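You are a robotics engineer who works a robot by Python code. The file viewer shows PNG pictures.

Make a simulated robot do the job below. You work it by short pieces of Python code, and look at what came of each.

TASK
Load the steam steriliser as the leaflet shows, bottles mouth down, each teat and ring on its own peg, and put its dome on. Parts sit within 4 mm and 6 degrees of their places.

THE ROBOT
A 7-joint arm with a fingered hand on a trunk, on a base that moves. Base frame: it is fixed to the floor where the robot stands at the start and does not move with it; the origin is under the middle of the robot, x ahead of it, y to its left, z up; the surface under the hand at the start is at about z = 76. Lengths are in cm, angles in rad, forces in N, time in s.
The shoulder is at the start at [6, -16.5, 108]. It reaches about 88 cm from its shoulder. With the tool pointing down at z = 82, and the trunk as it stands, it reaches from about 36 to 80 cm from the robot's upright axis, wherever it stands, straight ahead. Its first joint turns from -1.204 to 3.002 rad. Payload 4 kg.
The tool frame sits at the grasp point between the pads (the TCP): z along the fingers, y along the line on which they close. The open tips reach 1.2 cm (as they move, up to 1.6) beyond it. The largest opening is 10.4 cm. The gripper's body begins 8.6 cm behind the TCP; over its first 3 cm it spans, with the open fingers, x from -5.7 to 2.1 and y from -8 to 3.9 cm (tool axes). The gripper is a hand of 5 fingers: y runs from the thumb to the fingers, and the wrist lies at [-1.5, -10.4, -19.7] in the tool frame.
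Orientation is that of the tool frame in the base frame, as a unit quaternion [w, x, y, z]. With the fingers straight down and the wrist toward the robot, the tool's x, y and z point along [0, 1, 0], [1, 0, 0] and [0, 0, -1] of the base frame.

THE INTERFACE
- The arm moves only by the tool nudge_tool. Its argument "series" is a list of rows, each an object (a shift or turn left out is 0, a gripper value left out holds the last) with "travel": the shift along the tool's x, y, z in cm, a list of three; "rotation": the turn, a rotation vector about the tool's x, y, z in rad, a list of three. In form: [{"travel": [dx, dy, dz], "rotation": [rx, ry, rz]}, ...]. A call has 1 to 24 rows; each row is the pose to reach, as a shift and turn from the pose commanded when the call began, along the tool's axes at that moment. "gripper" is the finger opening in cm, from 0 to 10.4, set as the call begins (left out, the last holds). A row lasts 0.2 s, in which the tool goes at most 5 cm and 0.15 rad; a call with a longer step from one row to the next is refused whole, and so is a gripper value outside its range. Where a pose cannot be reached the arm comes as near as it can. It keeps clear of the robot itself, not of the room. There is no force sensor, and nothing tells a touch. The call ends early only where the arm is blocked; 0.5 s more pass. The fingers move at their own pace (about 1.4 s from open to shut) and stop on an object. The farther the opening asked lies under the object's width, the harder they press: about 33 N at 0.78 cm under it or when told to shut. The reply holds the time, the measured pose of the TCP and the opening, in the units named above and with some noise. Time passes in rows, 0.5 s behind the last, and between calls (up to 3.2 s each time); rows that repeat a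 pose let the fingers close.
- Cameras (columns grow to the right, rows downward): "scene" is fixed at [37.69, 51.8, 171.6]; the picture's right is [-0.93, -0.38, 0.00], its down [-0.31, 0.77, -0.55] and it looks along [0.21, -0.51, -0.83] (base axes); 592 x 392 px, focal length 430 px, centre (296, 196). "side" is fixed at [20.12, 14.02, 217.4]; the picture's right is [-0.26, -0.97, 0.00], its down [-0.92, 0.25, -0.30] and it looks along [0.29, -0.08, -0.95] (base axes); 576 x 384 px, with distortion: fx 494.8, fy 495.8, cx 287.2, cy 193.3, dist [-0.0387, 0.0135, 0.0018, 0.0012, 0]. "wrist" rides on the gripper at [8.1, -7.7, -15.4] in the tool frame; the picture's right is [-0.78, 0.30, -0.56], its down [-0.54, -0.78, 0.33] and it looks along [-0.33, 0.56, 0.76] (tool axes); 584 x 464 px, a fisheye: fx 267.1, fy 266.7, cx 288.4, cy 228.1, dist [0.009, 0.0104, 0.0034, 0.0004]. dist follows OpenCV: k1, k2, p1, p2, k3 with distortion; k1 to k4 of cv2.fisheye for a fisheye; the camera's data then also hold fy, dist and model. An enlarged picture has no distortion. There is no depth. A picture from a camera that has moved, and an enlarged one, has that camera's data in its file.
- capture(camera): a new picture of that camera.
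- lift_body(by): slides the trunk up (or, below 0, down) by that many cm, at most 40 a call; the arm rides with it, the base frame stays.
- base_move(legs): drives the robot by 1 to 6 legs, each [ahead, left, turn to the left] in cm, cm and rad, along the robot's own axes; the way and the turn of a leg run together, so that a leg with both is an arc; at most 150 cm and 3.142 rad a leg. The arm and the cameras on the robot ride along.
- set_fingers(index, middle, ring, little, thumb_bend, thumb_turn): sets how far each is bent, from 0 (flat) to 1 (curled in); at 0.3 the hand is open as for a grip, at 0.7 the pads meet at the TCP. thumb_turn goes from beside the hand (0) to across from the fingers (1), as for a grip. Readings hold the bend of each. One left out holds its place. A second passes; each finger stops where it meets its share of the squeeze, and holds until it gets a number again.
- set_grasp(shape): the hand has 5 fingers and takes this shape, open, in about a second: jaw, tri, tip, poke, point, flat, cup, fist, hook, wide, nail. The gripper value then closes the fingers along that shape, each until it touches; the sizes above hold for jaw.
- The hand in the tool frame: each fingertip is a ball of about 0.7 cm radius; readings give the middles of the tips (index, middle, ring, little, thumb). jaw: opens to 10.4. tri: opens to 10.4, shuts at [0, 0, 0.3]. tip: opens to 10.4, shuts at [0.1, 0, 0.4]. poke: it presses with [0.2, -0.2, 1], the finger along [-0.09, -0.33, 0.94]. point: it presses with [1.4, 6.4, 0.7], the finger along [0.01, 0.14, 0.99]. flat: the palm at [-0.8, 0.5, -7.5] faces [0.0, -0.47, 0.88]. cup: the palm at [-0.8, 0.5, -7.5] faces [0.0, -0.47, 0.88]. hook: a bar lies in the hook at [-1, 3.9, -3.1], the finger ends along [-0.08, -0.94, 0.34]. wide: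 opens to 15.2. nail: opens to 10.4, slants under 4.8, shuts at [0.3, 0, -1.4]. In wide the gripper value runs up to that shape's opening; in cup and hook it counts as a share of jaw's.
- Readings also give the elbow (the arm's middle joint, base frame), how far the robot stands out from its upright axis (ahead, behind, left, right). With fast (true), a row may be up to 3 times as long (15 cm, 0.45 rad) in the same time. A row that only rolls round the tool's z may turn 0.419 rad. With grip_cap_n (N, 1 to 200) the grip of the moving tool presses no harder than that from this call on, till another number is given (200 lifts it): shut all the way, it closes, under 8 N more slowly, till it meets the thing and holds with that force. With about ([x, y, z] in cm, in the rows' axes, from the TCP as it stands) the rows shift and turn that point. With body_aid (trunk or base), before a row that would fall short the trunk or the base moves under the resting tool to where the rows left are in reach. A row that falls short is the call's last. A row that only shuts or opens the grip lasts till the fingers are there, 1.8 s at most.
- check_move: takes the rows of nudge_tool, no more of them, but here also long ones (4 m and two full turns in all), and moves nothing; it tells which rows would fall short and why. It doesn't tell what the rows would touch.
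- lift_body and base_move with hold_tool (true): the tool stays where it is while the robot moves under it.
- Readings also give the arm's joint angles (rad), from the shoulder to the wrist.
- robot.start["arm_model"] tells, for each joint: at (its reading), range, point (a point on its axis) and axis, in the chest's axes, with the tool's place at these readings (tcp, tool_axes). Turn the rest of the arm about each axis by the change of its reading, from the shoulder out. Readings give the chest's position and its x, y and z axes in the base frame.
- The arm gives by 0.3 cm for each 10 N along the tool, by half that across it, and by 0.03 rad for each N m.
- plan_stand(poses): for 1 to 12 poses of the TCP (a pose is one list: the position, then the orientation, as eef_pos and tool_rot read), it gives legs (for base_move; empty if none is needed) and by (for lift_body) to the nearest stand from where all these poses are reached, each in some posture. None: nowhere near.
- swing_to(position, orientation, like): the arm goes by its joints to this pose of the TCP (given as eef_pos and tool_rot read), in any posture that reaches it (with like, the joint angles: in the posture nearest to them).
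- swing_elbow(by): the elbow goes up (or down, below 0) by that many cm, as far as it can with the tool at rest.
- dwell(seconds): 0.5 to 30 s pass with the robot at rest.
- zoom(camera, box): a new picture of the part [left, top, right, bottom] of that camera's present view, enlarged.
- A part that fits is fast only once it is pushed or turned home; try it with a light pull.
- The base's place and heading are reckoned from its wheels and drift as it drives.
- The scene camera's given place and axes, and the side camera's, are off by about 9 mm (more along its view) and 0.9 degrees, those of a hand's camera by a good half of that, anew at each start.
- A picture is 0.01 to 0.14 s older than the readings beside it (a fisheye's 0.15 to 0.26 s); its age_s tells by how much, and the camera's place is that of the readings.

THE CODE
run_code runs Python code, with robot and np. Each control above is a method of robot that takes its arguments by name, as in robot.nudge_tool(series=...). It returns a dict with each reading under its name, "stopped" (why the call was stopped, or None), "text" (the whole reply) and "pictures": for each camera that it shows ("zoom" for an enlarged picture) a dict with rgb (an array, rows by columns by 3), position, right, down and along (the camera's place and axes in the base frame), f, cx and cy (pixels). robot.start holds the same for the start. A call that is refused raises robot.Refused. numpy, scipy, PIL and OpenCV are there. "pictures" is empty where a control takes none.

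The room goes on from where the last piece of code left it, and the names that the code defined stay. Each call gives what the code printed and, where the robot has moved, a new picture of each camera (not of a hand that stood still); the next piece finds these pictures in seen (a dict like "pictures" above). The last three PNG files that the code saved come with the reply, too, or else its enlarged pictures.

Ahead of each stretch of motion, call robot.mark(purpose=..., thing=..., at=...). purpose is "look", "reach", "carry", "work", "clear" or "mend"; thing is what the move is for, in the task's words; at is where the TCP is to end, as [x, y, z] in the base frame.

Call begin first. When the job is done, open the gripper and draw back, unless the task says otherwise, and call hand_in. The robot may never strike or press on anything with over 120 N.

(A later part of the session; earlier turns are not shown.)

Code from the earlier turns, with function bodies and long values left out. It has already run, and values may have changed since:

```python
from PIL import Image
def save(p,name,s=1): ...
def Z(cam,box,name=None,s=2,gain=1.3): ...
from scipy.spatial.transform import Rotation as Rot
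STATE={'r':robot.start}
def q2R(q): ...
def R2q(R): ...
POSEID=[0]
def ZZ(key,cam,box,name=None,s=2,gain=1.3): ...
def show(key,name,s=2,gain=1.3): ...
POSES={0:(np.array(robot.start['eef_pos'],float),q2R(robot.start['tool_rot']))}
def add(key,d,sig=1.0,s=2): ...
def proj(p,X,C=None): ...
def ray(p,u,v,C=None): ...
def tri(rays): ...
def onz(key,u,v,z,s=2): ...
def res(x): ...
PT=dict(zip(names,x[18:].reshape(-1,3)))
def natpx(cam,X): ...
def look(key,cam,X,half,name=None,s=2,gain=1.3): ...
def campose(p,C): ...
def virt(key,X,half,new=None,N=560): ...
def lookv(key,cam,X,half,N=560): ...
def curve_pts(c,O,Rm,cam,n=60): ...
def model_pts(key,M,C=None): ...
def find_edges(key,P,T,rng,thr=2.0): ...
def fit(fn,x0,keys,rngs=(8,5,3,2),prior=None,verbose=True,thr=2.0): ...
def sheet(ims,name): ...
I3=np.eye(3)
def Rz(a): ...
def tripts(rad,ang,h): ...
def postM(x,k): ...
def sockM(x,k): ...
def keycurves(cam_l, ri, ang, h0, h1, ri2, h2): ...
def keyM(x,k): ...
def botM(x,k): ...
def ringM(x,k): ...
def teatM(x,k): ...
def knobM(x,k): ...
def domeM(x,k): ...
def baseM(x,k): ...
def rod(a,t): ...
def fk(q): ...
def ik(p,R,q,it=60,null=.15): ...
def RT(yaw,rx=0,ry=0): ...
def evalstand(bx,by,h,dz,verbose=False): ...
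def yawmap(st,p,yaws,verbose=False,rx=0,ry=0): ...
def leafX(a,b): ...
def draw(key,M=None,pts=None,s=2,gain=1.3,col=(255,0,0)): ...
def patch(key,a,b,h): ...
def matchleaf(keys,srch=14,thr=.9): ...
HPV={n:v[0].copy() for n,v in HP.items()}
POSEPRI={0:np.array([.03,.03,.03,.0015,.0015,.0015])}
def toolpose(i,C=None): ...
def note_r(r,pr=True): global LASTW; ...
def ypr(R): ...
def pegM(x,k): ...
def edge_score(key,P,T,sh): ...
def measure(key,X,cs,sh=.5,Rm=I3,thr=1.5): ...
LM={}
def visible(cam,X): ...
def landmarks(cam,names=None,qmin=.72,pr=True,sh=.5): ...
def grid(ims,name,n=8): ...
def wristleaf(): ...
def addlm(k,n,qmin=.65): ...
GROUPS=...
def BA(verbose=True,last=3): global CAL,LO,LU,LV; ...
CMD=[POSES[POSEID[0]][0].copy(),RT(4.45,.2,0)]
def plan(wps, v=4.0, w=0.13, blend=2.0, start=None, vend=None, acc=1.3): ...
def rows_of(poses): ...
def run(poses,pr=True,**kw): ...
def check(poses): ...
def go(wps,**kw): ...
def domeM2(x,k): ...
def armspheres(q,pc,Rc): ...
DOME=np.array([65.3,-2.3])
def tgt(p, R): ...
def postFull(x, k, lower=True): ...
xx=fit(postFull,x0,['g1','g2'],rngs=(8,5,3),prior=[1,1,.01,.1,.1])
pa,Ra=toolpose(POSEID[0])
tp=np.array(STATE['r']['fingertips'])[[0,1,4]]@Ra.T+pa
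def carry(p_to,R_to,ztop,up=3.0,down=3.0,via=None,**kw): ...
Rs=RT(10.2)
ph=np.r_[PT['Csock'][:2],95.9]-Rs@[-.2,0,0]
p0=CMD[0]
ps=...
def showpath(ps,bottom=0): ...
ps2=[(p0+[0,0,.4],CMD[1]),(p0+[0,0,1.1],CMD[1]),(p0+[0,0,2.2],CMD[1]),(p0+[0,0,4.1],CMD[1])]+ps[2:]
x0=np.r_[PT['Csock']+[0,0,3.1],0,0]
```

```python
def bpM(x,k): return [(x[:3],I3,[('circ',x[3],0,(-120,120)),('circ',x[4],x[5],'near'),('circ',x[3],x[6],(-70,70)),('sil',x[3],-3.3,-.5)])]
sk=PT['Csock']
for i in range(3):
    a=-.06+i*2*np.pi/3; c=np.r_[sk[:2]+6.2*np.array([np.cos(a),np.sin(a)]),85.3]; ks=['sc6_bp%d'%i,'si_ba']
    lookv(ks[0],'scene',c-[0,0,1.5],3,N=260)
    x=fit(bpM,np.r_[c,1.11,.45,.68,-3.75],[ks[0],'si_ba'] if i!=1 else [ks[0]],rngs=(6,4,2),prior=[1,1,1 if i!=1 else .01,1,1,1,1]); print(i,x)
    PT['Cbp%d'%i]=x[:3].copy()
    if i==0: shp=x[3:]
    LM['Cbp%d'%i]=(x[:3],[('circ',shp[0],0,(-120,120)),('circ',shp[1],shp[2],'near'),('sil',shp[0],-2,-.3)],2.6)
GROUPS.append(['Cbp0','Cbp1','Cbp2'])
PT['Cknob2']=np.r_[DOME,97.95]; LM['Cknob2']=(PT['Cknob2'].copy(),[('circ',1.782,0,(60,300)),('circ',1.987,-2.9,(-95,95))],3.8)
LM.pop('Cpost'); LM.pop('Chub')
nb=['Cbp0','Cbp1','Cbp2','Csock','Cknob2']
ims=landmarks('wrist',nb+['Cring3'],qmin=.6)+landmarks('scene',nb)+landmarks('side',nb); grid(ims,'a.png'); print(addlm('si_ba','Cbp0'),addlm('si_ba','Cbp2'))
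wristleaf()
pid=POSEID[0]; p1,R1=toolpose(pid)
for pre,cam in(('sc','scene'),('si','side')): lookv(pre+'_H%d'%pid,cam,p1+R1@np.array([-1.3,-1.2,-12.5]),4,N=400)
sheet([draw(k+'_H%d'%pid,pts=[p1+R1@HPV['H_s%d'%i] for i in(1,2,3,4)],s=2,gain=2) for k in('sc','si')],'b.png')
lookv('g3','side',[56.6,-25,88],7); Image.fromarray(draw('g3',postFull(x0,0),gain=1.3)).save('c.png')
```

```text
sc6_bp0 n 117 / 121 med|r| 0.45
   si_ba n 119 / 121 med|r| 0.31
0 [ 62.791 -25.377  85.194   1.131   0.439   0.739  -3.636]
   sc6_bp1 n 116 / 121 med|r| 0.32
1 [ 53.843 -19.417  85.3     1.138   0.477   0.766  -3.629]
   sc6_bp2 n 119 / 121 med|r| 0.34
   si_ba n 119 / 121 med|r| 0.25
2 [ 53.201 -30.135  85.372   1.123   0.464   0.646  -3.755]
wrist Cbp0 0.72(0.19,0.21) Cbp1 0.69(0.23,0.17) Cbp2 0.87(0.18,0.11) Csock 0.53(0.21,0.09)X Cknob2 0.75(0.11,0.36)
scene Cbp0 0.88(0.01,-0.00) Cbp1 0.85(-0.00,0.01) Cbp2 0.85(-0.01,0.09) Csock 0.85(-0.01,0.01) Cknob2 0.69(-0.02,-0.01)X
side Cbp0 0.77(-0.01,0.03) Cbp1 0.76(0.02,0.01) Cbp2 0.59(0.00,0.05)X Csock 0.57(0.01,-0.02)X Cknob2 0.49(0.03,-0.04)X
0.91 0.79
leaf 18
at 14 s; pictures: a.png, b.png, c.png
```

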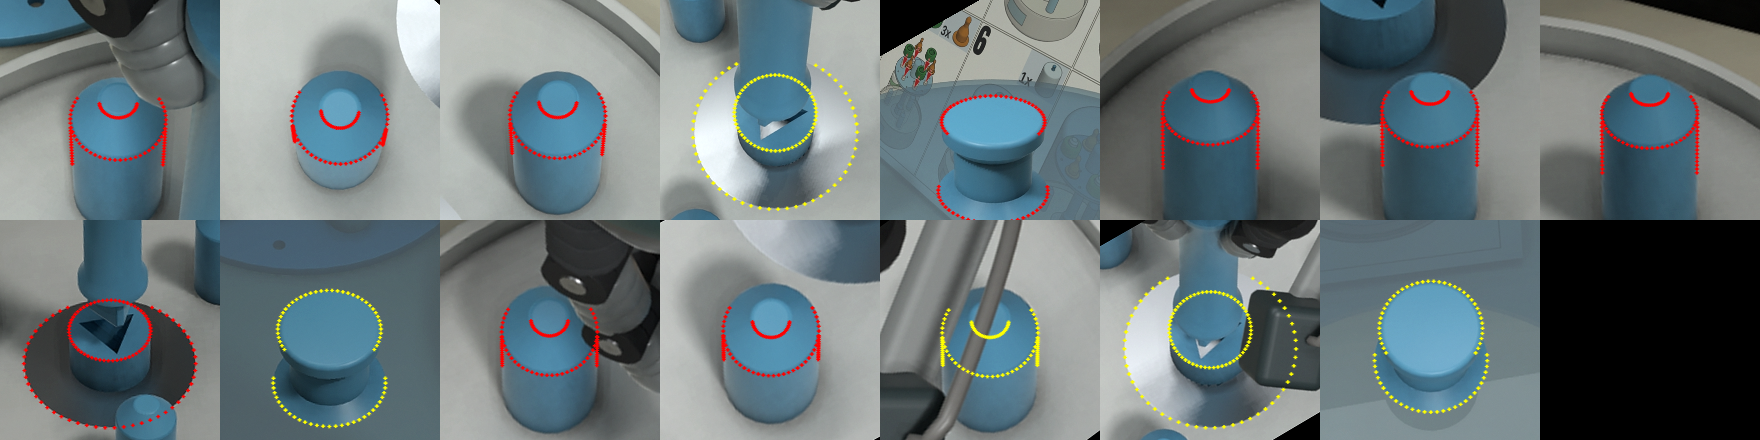

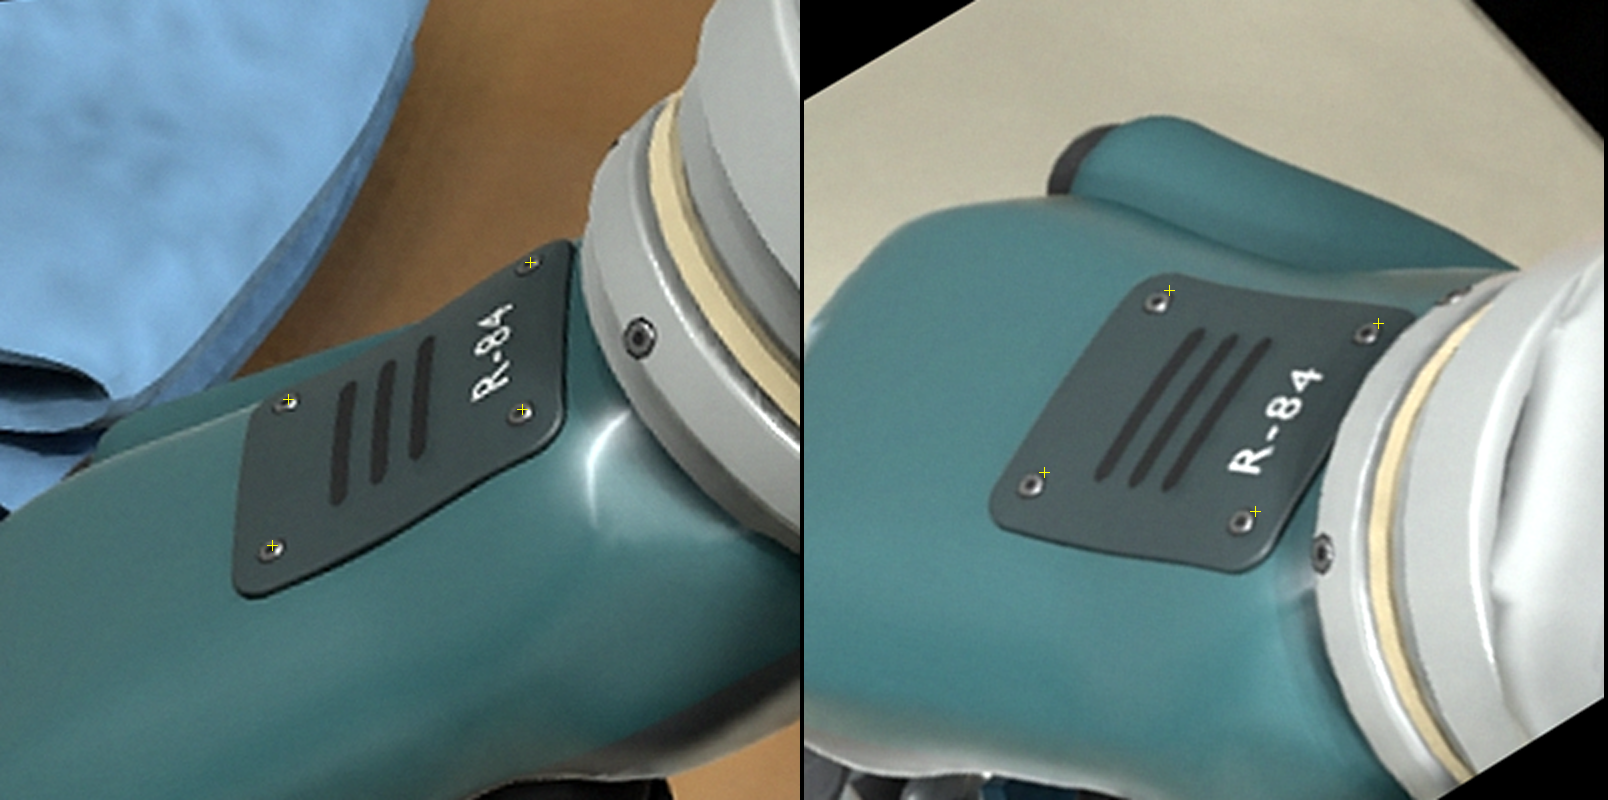

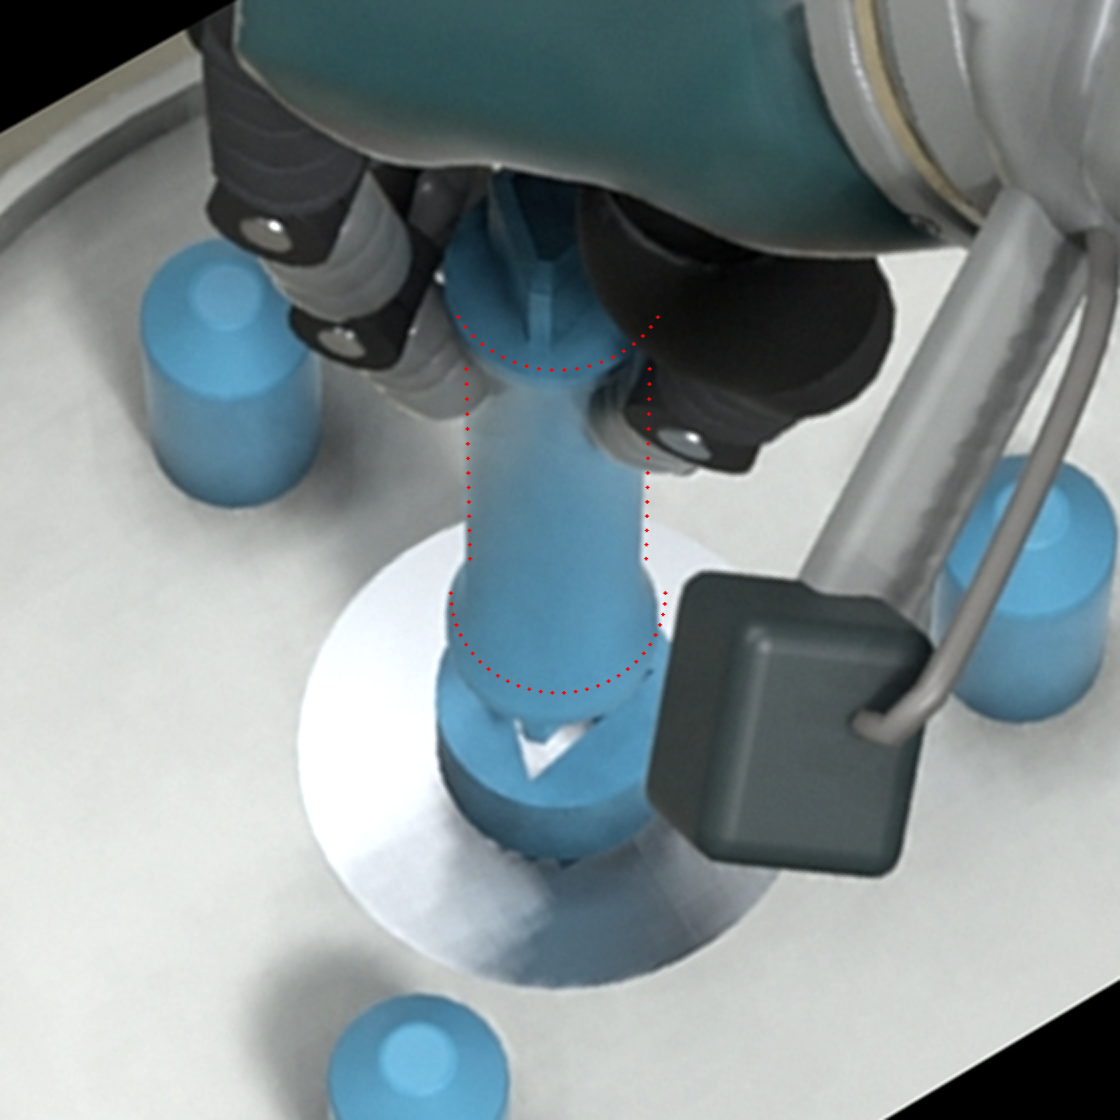

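```python
class DD(dict):
    def get(self,k,d=None): return self[k] if k in self else np.array([.1,.1,.08,.003,.003,.003])
POSEPRI=DD(POSEPRI)
add('sc_H6',dict(H_s1=(270,550),H_s2=(285,403),H_s3=(527,265),H_s4=(519,412)),.8);add('si_H6',dict(H_s1=(226,484),H_s2=(352,302),H_s3=(561,333),H_s4=(437,522)),.8)
addlm('wr6_Csock','Csock',.45); addlm('si6_Csock','Csock',.45); addlm('sc6_Cknob2','Cknob2',.45); addlm('si6_Cknob2','Cknob2',.4)
BA()
for n in('Chold','Csock','Cbp0','Cbp1','Cbp2','Cknob2'):print(n,PT[n])
xs=fit(sockM,np.r_[PT['Csock'],1.275,-.06,1.597,PT['Csock'][2]-1.89,3.397],['sc_sock','si_sock'],rngs=(4,3,2)); print('sock',xs,np.degrees(xs[4]))
def keyverts(ang,ri=.575,rc=.99):
    V=[]
    for i in range(3):
        a=ang+i*2*np.pi/3; u=np.array([np.cos(a),np.sin(a),0]); t=np.array([-u[1],u[0],0]); w=(2*ri-rc)*np.tan(np.pi/6)
        V+=[rc*u-w*t,rc*u+w*t]
    return V
def postM6(x,k):
    R=Rot.from_rotvec([x[3],x[4],0]).as_matrix()@Rz(x[5]); V=keyverts(0,x[6],x[7]); z=np.array([0,0,1.])
    cs=[('sil',1.1,1.5,5.5),('circ',1.35,0,(-80,80)),('circ',1.35,10.55,(-50,50))]
    if k=='g2': cs+=[('seg',V[j]-.9*z,V[j]-1.35*z,6) for j in(2,3)]+[('seg',V[j]+10.6*z,V[j]+11.9*z) for j in(2,3)]+[('seg',V[1]+10.55*z,V[2]+10.55*z),('seg',V[1]*.6+V[2]*.4-x[8]*z,V[2]-x[8]*z)]
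    else: cs+=[('seg',V[j]+10.6*z,V[j]+11.9*z) for j in(2,3)]+[('seg',V[3]+10.55*z,V[3]*.4+V[4]*.6+10.55*z)]
    return [(x[:3],R,cs)]
x0=np.r_[PT['Csock']+[-.1,.03,2.85],0,0,-.06,.575,.99,1.4]
xx=fit(postM6,x0,['g1','g2','g3'],rngs=(8,5,3,2),prior=[1,1,1,.1,.1,.5,.01,.02,.1],thr=1);print(xx[:3]-PT['Csock'],np.degrees(xx[3:6]),xx[6:])
for k,n in zip(('g1','g2','g3'),'abc'): Image.fromarray(draw(k,postM6(xx,k),gain=1.6)).save(n+'.png')
```

```text
it 11 cost 239.8405472181521 n 1000
scene [0.294 0.262 1.959] [  4.2 -16.    4.3] sd [0.182 0.154 0.219] [1.6 1.9 2.2]
side [ 0.267 -0.208 -0.702] [10.3 -4.9 -0.7] sd [0.191 0.26  0.29 ] [2.  1.4 2.2]
wrist [ 0.171  0.085 -0.084] [-5.7 -5.9  1.2] sd [0.051 0.068 0.108] [2.1 2.1 2.2]
('pose', 1) [-0.028 -0.048 -0.044] [ 2.   3.1 -2.3] sd [0.061 0.062 0.035] [1.1 1.1 1.6]
('pose', 3) [ 0.046  0.041 -0.081] [ 1.2 -1.8  1.3] sd [0.07  0.069 0.047] [1.1 1.1 1.6]
('pose', 6) [-0.011  0.022  0.089] [-1.3 -5.6  0. ] sd [0.083 0.082 0.047] [1.2 1.2 1.6]
  bad [('w0_L3', 'L52', [-2.2, -4.2]), ('w0_tip0', 'F0_0', [1.7, 4.5])]
Chold [68.204 14.768 78.596]
Csock [ 56.532 -25.107  83.456]
Cbp0 [ 62.707 -25.489  85.146]
Cbp1 [ 53.747 -19.57   85.147]
Cbp2 [ 53.093 -30.254  85.153]
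Cknob2 [65.309 -2.382 97.869]
   sc_sock n 163 / 170 med|r| 0.19
   si_sock n 150 / 170 med|r| 0.16
sock [ 56.545 -25.139  83.383   1.274  -0.061   1.598  81.501   3.399] -3.4735387011263605
   g1 n 93 / 100 med|r| 0.47
   g2 n 117 / 122 med|r| 0.17
   g3 n 91 / 100 med|r| 0.43
[-0.179  0.26   3.104] [1.034 0.616 1.578] [0.585 0.947 1.615]
at 14 s; pictures: a.png, b.png, c.png
```

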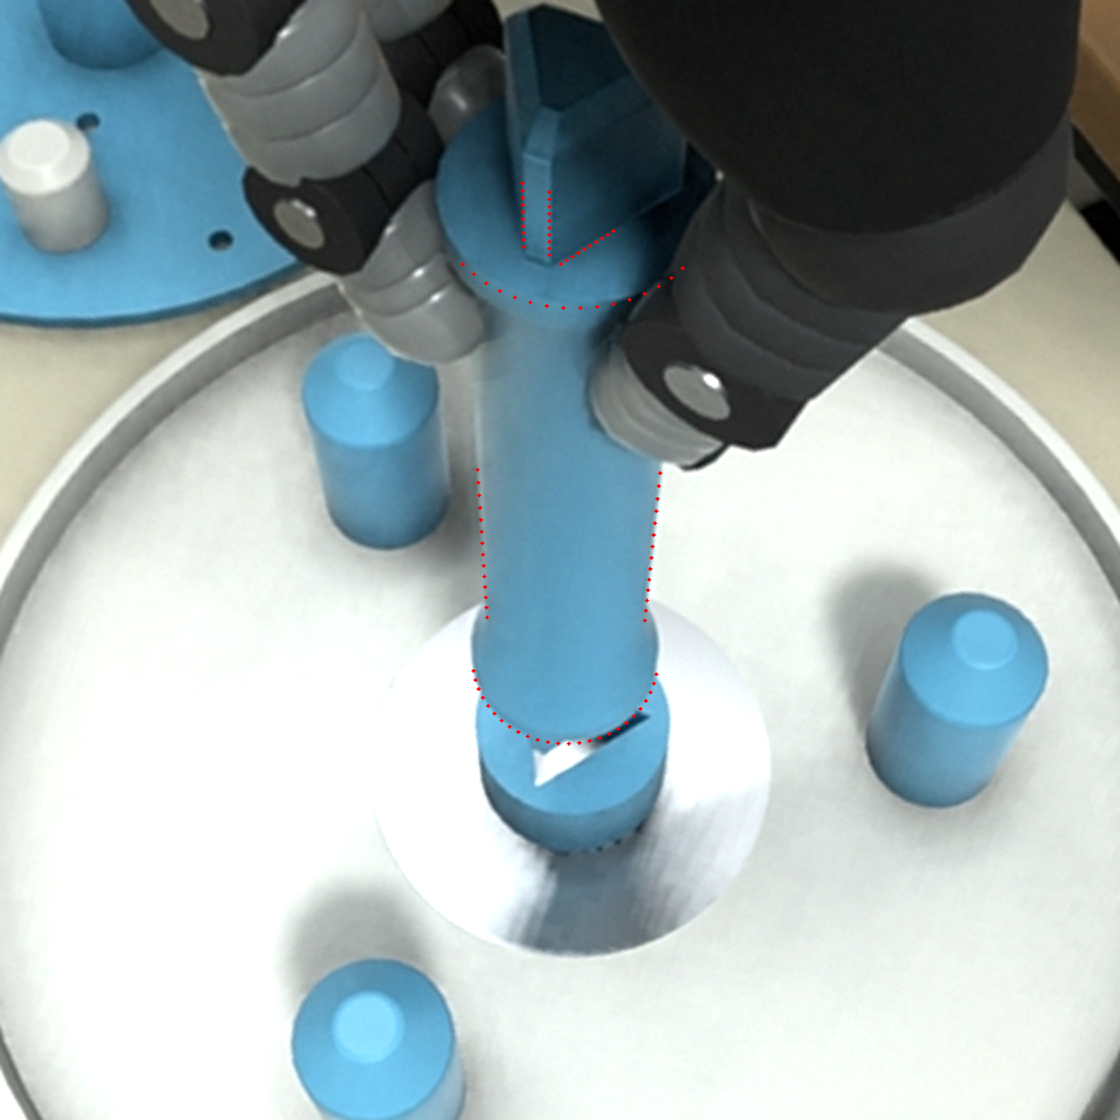

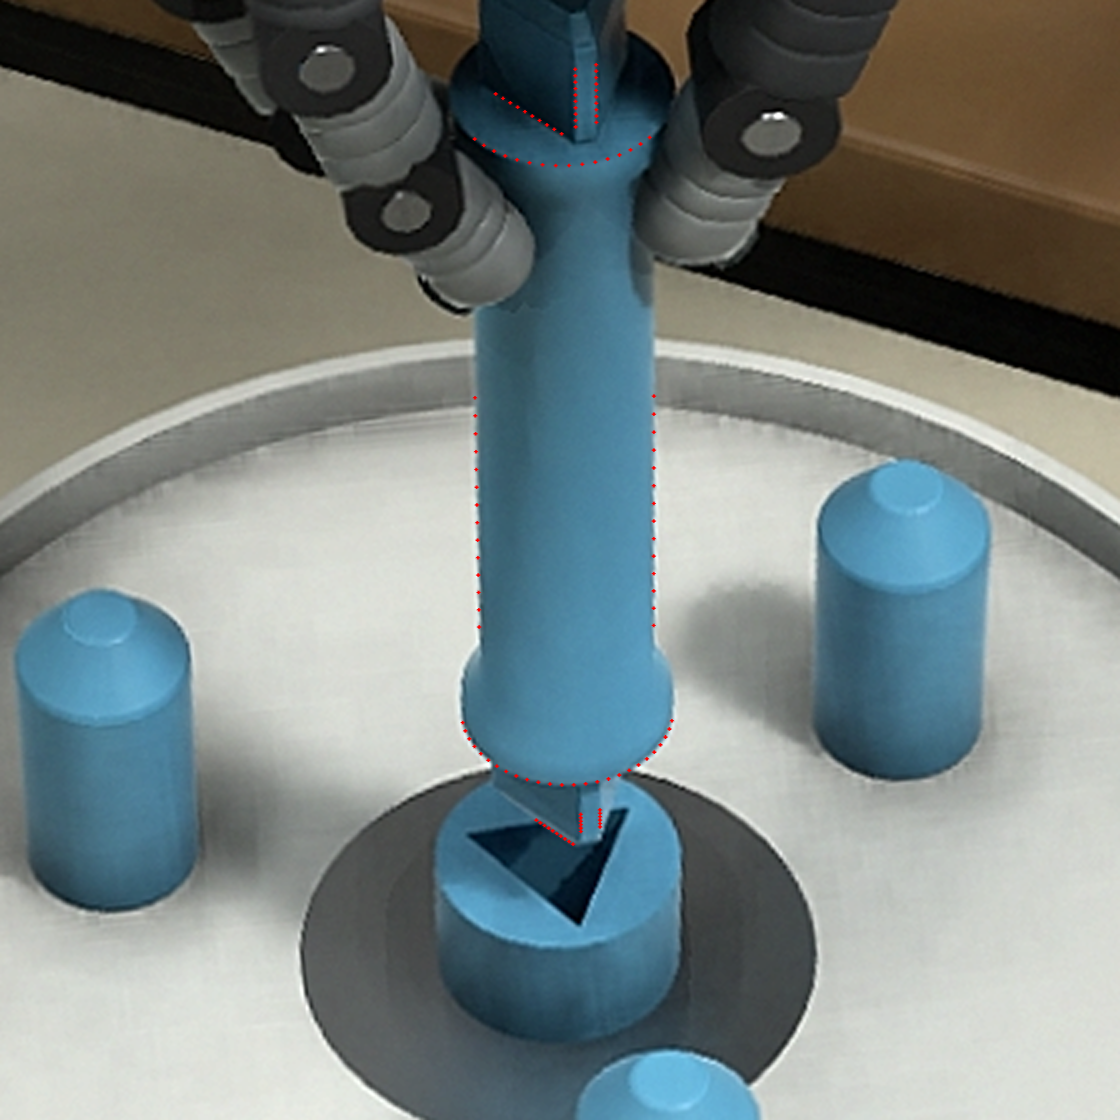

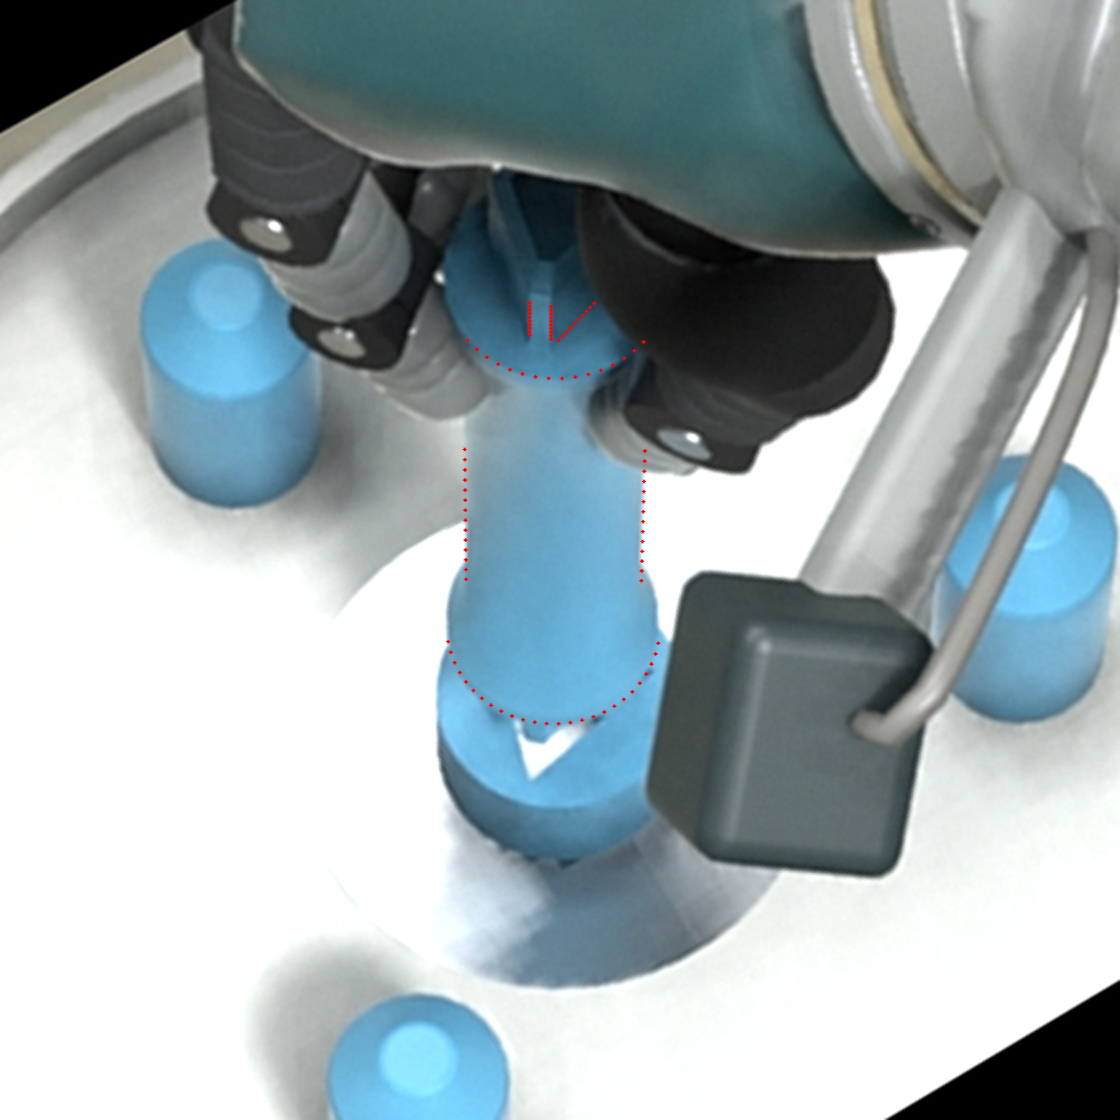

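```python
def correct(pobj,Robj,pgoal,Rgoal):
    # command that brings the held object's frame to the goal
    pa,Ra=toolpose(POSEID[0]); dR=Rgoal@Robj.T; pn=pgoal+dR@(pa-pobj); return CMD[0]+(pn-pa), dR@CMD[1]
Ro=Rot.from_rotvec([xx[3],xx[4],0]).as_matrix()@Rz(xx[5])
pf,Rf=correct(xx[:3],Ro,PT['Csock'],Rz(-.061)); print(pf,ypr(Rf))
hs=[2.35,2.15,1.9,1.6,1.3,.95,.6,.3,.05,-.12]
ps=[((CMD[0]+pf+[0,0,2.55])/2,Rot.from_rotvec(Rot.from_matrix(Rf@CMD[1].T).as_rotvec()/2).as_matrix()@CMD[1])]+[(pf+[0,0,h],Rf) for h in hs]
robot.mark(purpose='carry',thing='post',at=pf.tolist())
r=run(ps)
lookv('g1','wrist',[56.6,-25,88],7.5); lookv('g2','scene',[56.6,-25,87.5],7); lookv('g3','side',[56.6,-25,87],7)
xg=np.r_[PT['Csock'],0,0,-.061,xx[6:]]
sheet([draw(k,postM6(xg,'g1'),gain=1.3,s=1.2) for k in('g1','g2','g3')],'a.png')
```

```text
[ 56.67  -24.878  92.795] [ 5.13 -0.42 -1.13]
pose 7 t 16.1 stopped None [ 56.48 -24.86  92.68] yaw/rx/ry [ 5.43 -0.76 -1.01] open 1.19 q [1.531, 1.789, -1.365, 2.262, -1.787, 1.115, -2.627] elbow [17.73, -41.64, 108.45] chest [13.68, 7.75, 107.86]
   err [-0.19   0.018  0.005] [ 0.15 -0.33  0.31] bend [0.69, 0.66, 1.0, 1.0, 0.62, 1.0] tips [[0.8, 0.87, 0.43], [-0.75, 1.26, 0.41], [-2.51, -0.39, -6.59], [-3.71, -0.58, -7.1], [0.11, -1.65, 0.15]]
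at 16 s; pictures: scene, wrist, side
```

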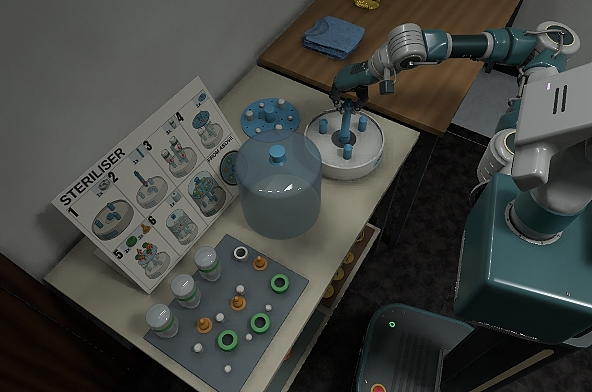

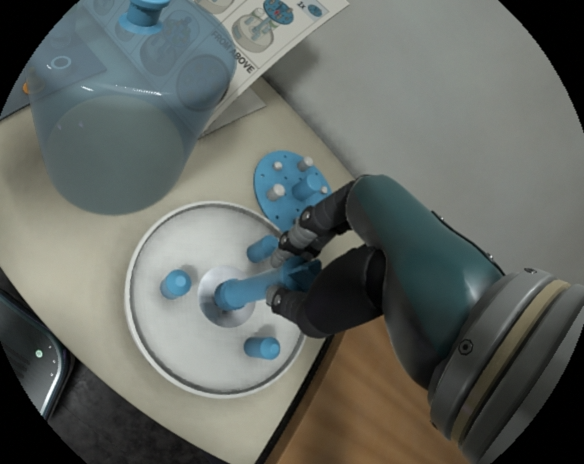

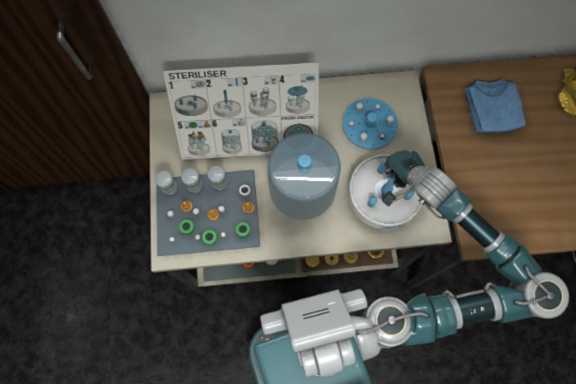

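View /workdir/runs/start0/a.png

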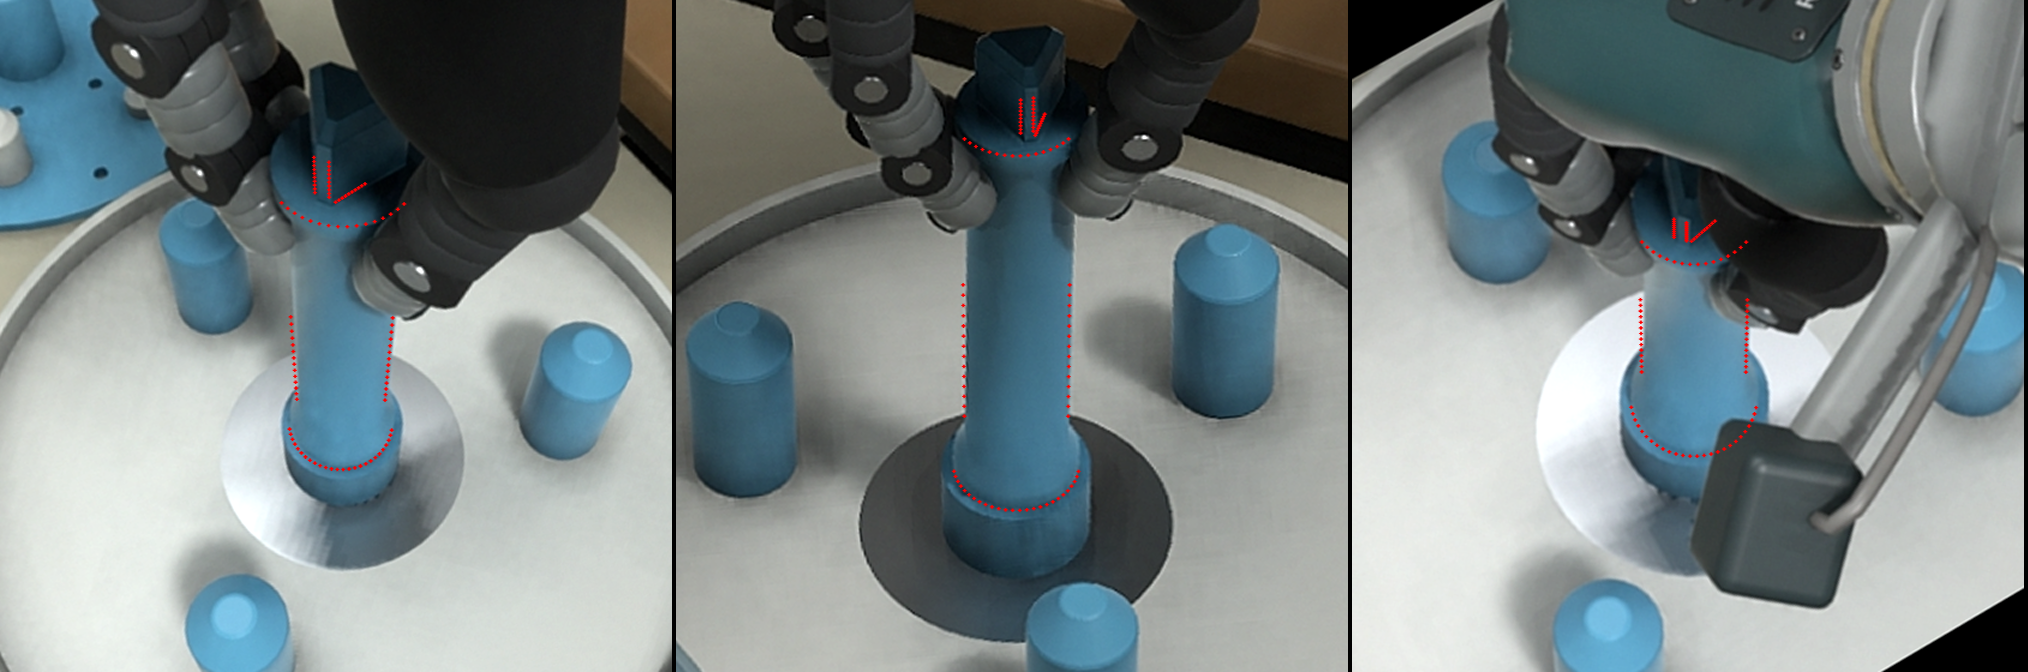

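```python
lookv('s0','scene',PT['Csock']+[0,0,.3],2.6,N=300)
robot.mark(purpose='work',thing='post',at=(pf+[0,0,-.5]).tolist())
r=run([(pf+[0,0,-.3],Rf),(pf+[0,0,-.5],Rf)])
lookv('s1','scene',PT['Csock']+[0,0,.3],2.6,N=300)
M=[(PT['Csock'],I3,[('circ',1.35,0,(-80,80))])]
sheet([draw(k,M,gain=1.8) for k in('s0','s1')],'b.png')
lookv('g2','scene',[56.6,-25,87.5],7); Image.fromarray(draw('g2',postM6(xg,'g1'),gain=1.5,s=1.5)).save('c.png')
```

```text
pose 8 t 16.8 stopped None [ 56.65 -24.9   92.6 ] yaw/rx/ry [ 5.43 -1.01 -0.94] open 1.22 q [1.525, 1.792, -1.368, 2.262, -1.792, 1.103, -2.627] elbow [17.86, -41.66, 108.36] chest [13.64, 7.82, 107.73]
   err [-0.02  -0.022  0.305] [ 0.24 -0.57  0.31] bend [0.69, 0.66, 1.0, 1.0, 0.62, 1.0] tips [[0.8, 0.87, 0.43], [-0.75, 1.26, 0.41], [-2.51, -0.39, -6.59], [-3.71, -0.58, -7.1], [0.11, -1.65, 0.15]]
at 17 s; pictures: scene, wrist, side, b.png, c.png
```

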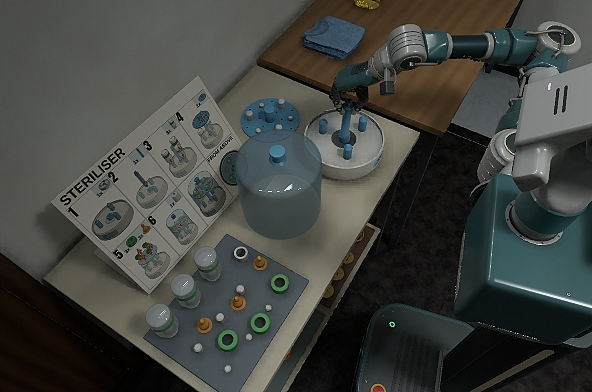

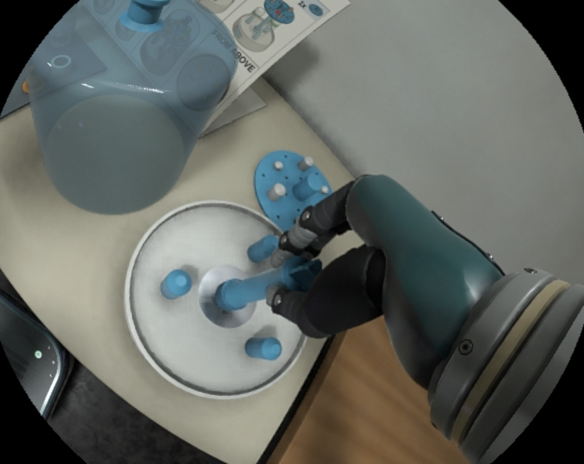

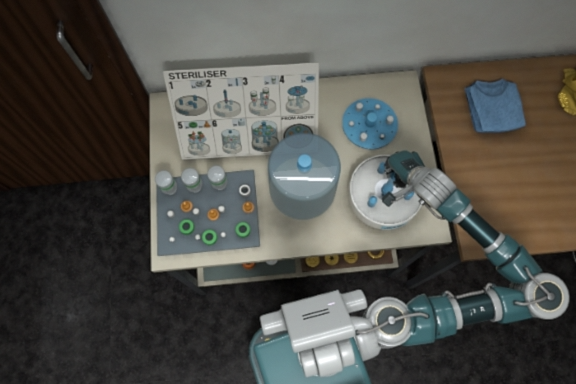

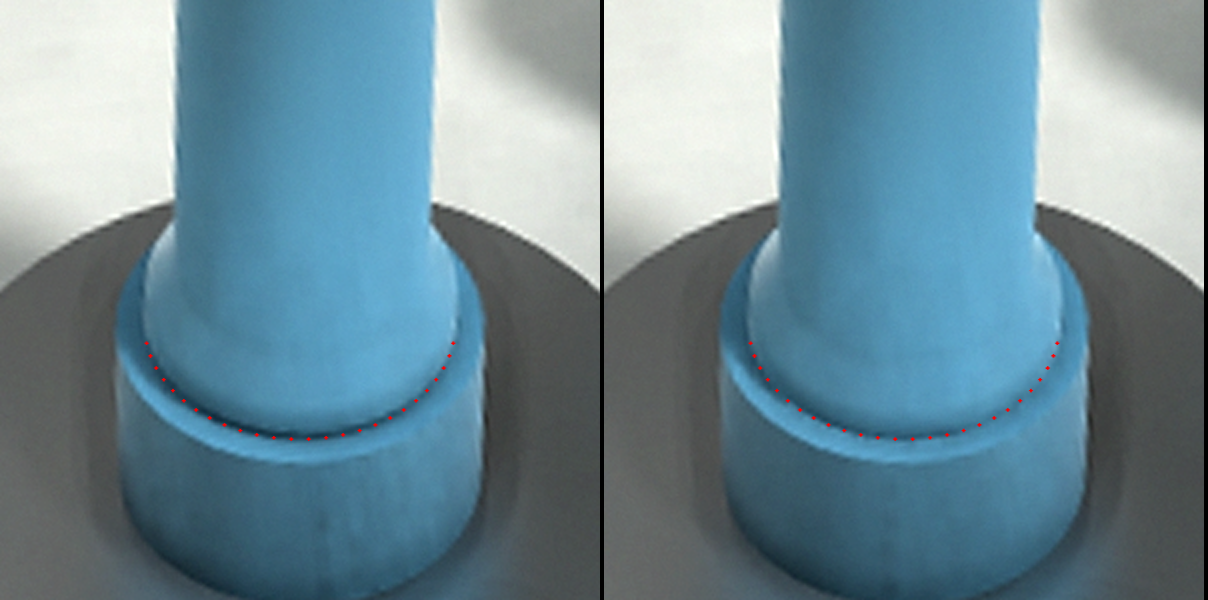

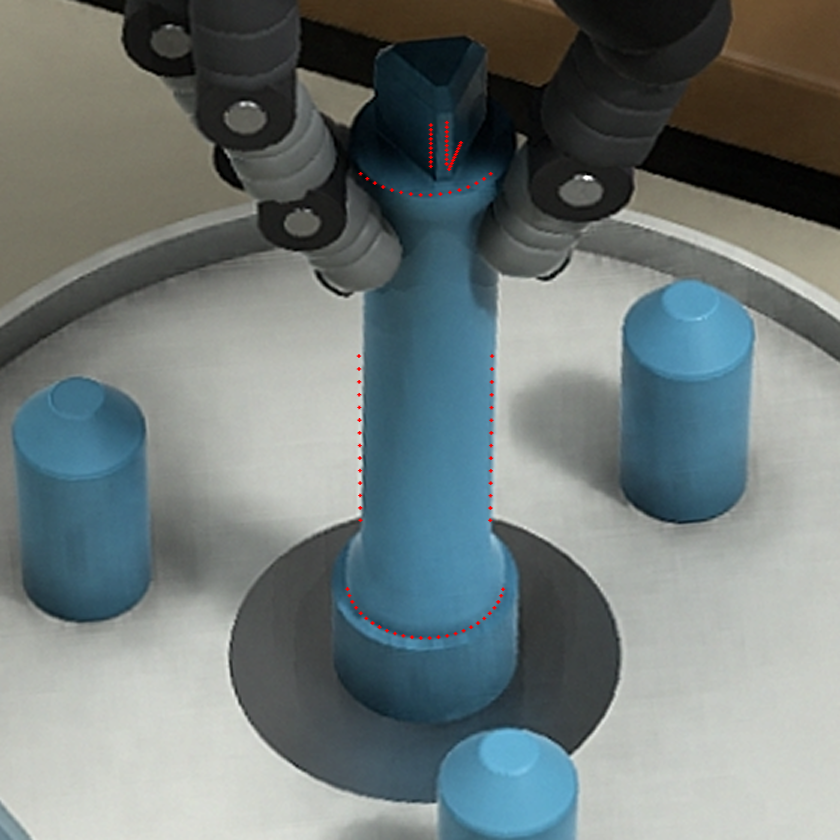

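```python
def botM6(x,k):
    R=Rot.from_rotvec([x[3],x[4],0]).as_matrix()
    cs=[('circ',BS[0],BS[1],(-80,80)),('circ',BS[0],BS[2],(-80,80)),('sil',BS[0]-.03,3.6,6.4),('circ',BS[3],BS[4],(-50,50))]
    if k[0]!='g' or True: cs.append(('circ',BS[5],BS[6],(120,240)))
    return [(x[:3],R,cs)]
ZM=PT['Chold'][2]-1.95; print('mat z',ZM, PT['Cteat1'][2],PT['Cring1'][2])
BS=[2.5,8.1,6.7,1.66,.05,2.32,9.85]
BOTP={}
for i,c in((3,[72.36,21.48]),(2,[73.57,28.88]),(1,[74.78,36.28])):
    ks=['w0_b%d'%i,'sc8_b%d'%i,'si8_b%d'%i]
    for k,cm in zip(ks[1:],('scene','side')): lookv(k,cm,c+[81.5],6.5,N=400)
    if i==3:
        x=fit(botM,c+[2.5,ZM+8.1,ZM+6.7,1.66,ZM+.05,2.32,ZM+9.85],ks,rngs=(6,4,2),thr=1); print(x,x[[3,4,6,8]]-ZM); BS=[x[2],x[3]-ZM,x[4]-ZM,x[5],x[6]-ZM,x[7],x[8]-ZM]
    x=fit(botM6,c+[ZM,0,0],ks,rngs=(6,4,2),thr=1,prior=[1,1,.01,.001,.001]); BOTP[i]=x[:3]; print(i,x)
sheet([draw(k,botM6(x,k),s=1.5) for k in ks],'a.png')
st=(13.7,7.9,.077,10); yaws=range(-75,46,15)
print(' '*22,' '.join('%8d'%y for y in yaws))
for n,p in(('b3',[72.4,21.5,85.4]),('b3up',[72.4,21.5,104]),('b2',[73.6,28.9,85.4]),('b1',[74.8,36.3,85.4]),('B',[53.75,-19.6,90.4]),('Bup',[53.75,-19.6,104]),('A',[62.7,-25.5,90.4]),('C',[53.1,-30.3,90.4])):
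    for ry in(0,-18): print(n.ljust(8),str(ry).ljust(12),yawmap(st,p,yaws,ry=ry))
print(RT(0,0,-18)@[0,0,-10])
lookv('g1','wrist',toolpose(POSEID[0])[0]+[0,-1,3],4.5); Image.fromarray(draw('g1',gain=2.5,s=1.6)).save('b.png')
```

```text
mat z 76.64616426026218 76.8339455491358 78.42884622730594
   w0_b3 n 118 / 127 med|r| 0.45
   sc8_b3 n 124 / 127 med|r| 0.18
   si8_b3 n 105 / 127 med|r| 0.41
[72.36  21.501  2.511 84.816 83.427  1.819 77.116  2.451 86.476] [8.17  6.781 0.47  9.83 ]
   w0_b3 n 109 / 116 med|r| 0.42
   sc8_b3 n 113 / 116 med|r| 0.16
   si8_b3 n 97 / 116 med|r| 0.42
3 [72.362 21.505 76.645  0.    -0.   ]
   w0_b2 n 110 / 116 med|r| 0.5
   sc8_b2 n 104 / 116 med|r| 0.26
   si8_b2 n 94 / 116 med|r| 0.34
2 [73.586 28.905 76.643  0.    -0.   ]
   w0_b1 n 108 / 116 med|r| 0.56
   sc8_b1 n 107 / 116 med|r| 0.18
   si8_b1 n 103 / 116 med|r| 0.25
1 [74.802 36.319 76.643  0.001 -0.   ]
                            -75      -60      -45      -30      -15        0       15       30       45
b3       0             0.14(2)  0.23(2)  0.32(2)  0.41(2)  0.49(2)  0.58(5)  0.55(5)  0.62(5)  0.54(7)
b3       -18          -9.00(2) -8.33(2)  0.09(2)  0.20(2)  0.29(2)  0.38(2)  0.47(2)  0.52(5)  0.52(5)
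b3up     0             0.14(6)  0.24(2)  0.33(2)  0.43(2)  0.53(2)  0.62(2)  0.70(2)  0.74(7)  0.38(7)
b3up     -18          -6.29(2)  0.00(2)  0.12(2)  0.22(2)  0.32(2)  0.42(2)  0.52(2)  0.61(2)  0.54(7)
b2       0            -9.00(2) -9.00(2)  0.05(2)  0.17(2)  0.27(2)  0.35(2)  0.43(2)  0.49(2)  0.51(7)
b2       -18          -9.00(2) -9.00(2) -9.00(2) -9.00(2)  0.02(2)  0.14(2)  0.25(2)  0.34(2)  0.41(2)
b1       0            -9.00(2) -9.00(2) -9.00(2) -9.00(2) -3.31(2)  0.09(2)  0.18(2)  0.24(2)  0.28(2)
b1       -18          -9.00(6) -9.00(6) -9.00(2) -9.00(2) -9.00(2) -9.00(2) -4.45(2)  0.08(2)  0.18(2)
B        0             0.16(6)  0.12(4)  0.07(4)  0.05(4)  0.06(4)  0.10(4)  0.17(4)  0.06(7) -9.00(7)
B        -18           0.15(6)  0.15(6)  0.17(6)  0.12(4)  0.06(4)  0.03(4)  0.04(4)  0.08(4)  0.15(4)
Bup      0             0.04(6)  0.06(6)  0.05(4)  0.03(4)  0.04(4)  0.08(4)  0.15(4) -2.57(7) -9.00(7)
Bup      -18           0.04(6)  0.06(6)  0.07(6)  0.09(4)  0.03(4)  0.00(4)  0.01(4)  0.05(4) -9.00(7)
A        0             0.28(6)  0.39(6)  0.41(4)  0.40(4)  0.42(4)  0.47(4)  0.17(7) -9.00(7) -9.00(7)
A        -18           0.20(6)  0.25(6)  0.32(6)  0.45(6)  0.39(4)  0.37(4)  0.39(4)  0.06(7) -9.00(7)
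C        0             0.26(4)  0.21(4)  0.19(4)  0.20(4)  0.24(4)  0.31(4) -1.61(7) -9.00(7) -9.00(7)
C        -18           0.10(6)  0.18(6)  0.25(4)  0.19(4)  0.17(4)  0.17(4)  0.21(4)  0.28(4) -9.00(7)
[0.    3.09  9.511]
at 17 s; pictures: a.png, b.png
```

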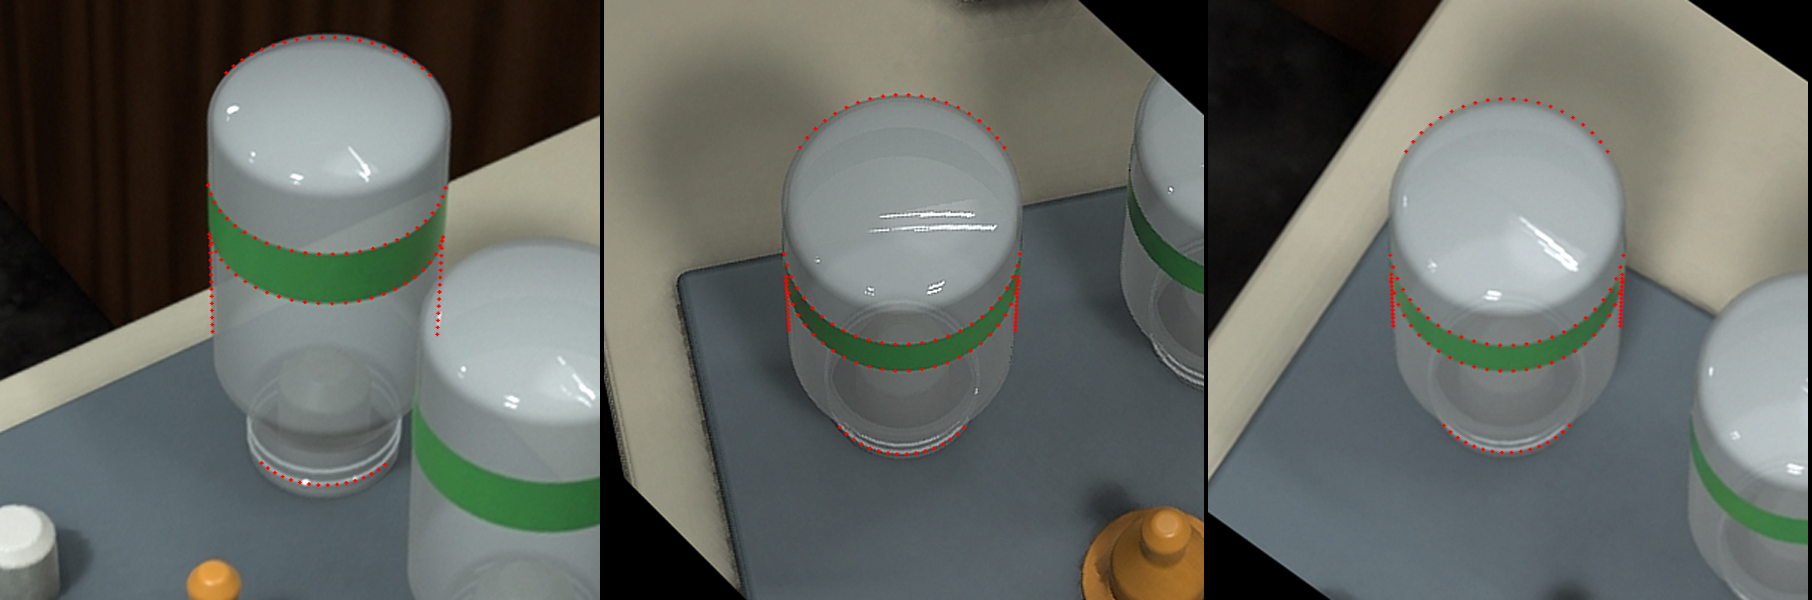

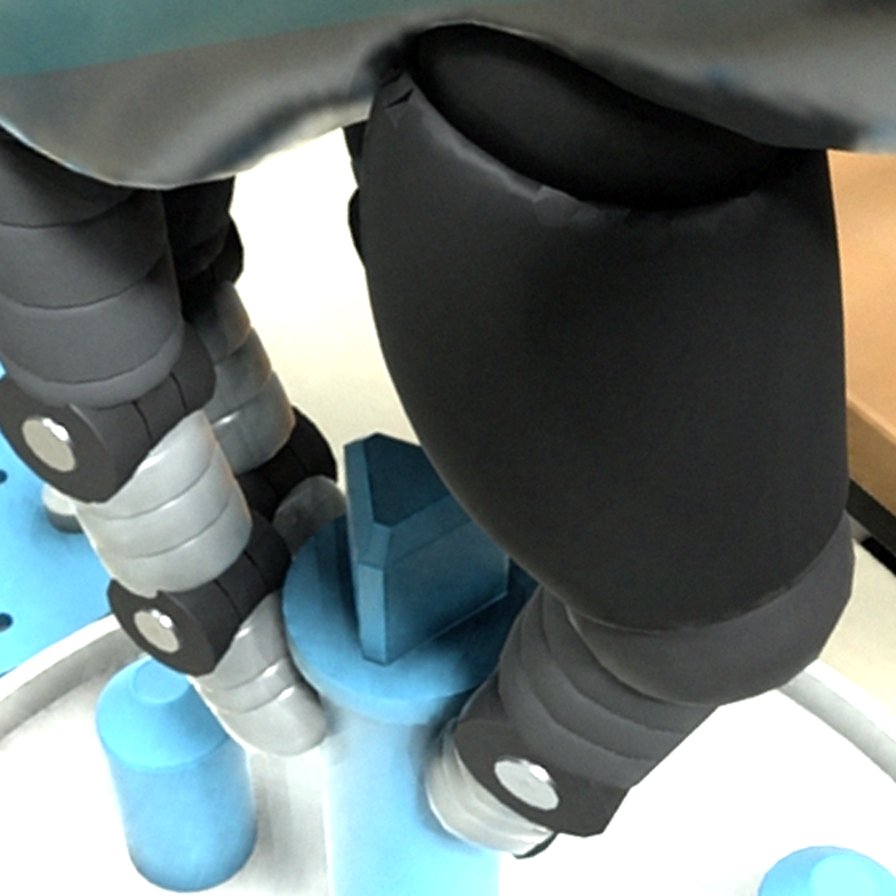

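```python
robot.mark(purpose='clear',thing='post',at=(pf+[0,0,10]).tolist())
r=run([(pf+[0,0,-.2],Rf),(pf+[0,0,-.2],Rf)],gripper=7.2)
pb=POSES[POSEID[0]][0].copy()
r=robot.lift_body(by=10); note_r(r); CMD[0]=CMD[0]+[0,0,10]; print(POSES[POSEID[0]][0]-pb, POSES[POSEID[0]][0]-CMD[0], r['fingertips'])
lookv('g2','scene',[56.6,-25,89],7);lookv('g3','side',[56.6,-25,89],7);lookv('g1','wrist',[56.6,-25,89],7)
sheet([draw(k,postM6(xg,'g1'),gain=1.3,s=1.1) for k in('g1','g2','g3')],'a.png')
```

```text
pose 9 t 17.7 stopped None [ 56.41 -24.94  92.53] yaw/rx/ry [ 5.35 -0.6  -1.  ] open 2.13 q [1.525, 1.791, -1.367, 2.264, -1.791, 1.11, -2.623] elbow [18.14, -41.77, 108.35] chest [13.7, 7.72, 107.75]
   err [-0.26  -0.062 -0.065] [ 0.14 -0.17  0.23] bend [0.64, 0.62, 1.0, 1.0, 0.59, 1.0] tips [[0.78, 1.52, 0.34], [-0.81, 1.79, 0.51], [-2.54, -0.57, -6.54], [-3.73, -0.61, -7.02], [-0.06, -2.12, 0.29]]
pose 10 t 19.7 stopped None [ 56.63 -24.89 102.46] yaw/rx/ry [ 5.35 -0.6  -1.  ] open 7.18 q [1.567, 1.789, -1.415, 2.265, -1.803, 1.112, -2.621] elbow [17.78, -41.64, 118.51] chest [13.65, 7.7, 118.04]
[0.22 0.05 9.93] [-0.04  -0.012 -0.135] [[0.91, 4.3, 0.38], [-0.88, 4.21, 0.43], [-2.44, -0.7, -5.54], [-3.6, -0.83, -6.29], [-0.02, -4.38, 0.24]]
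at 20 s; pictures: scene, wrist, side, a.png
```

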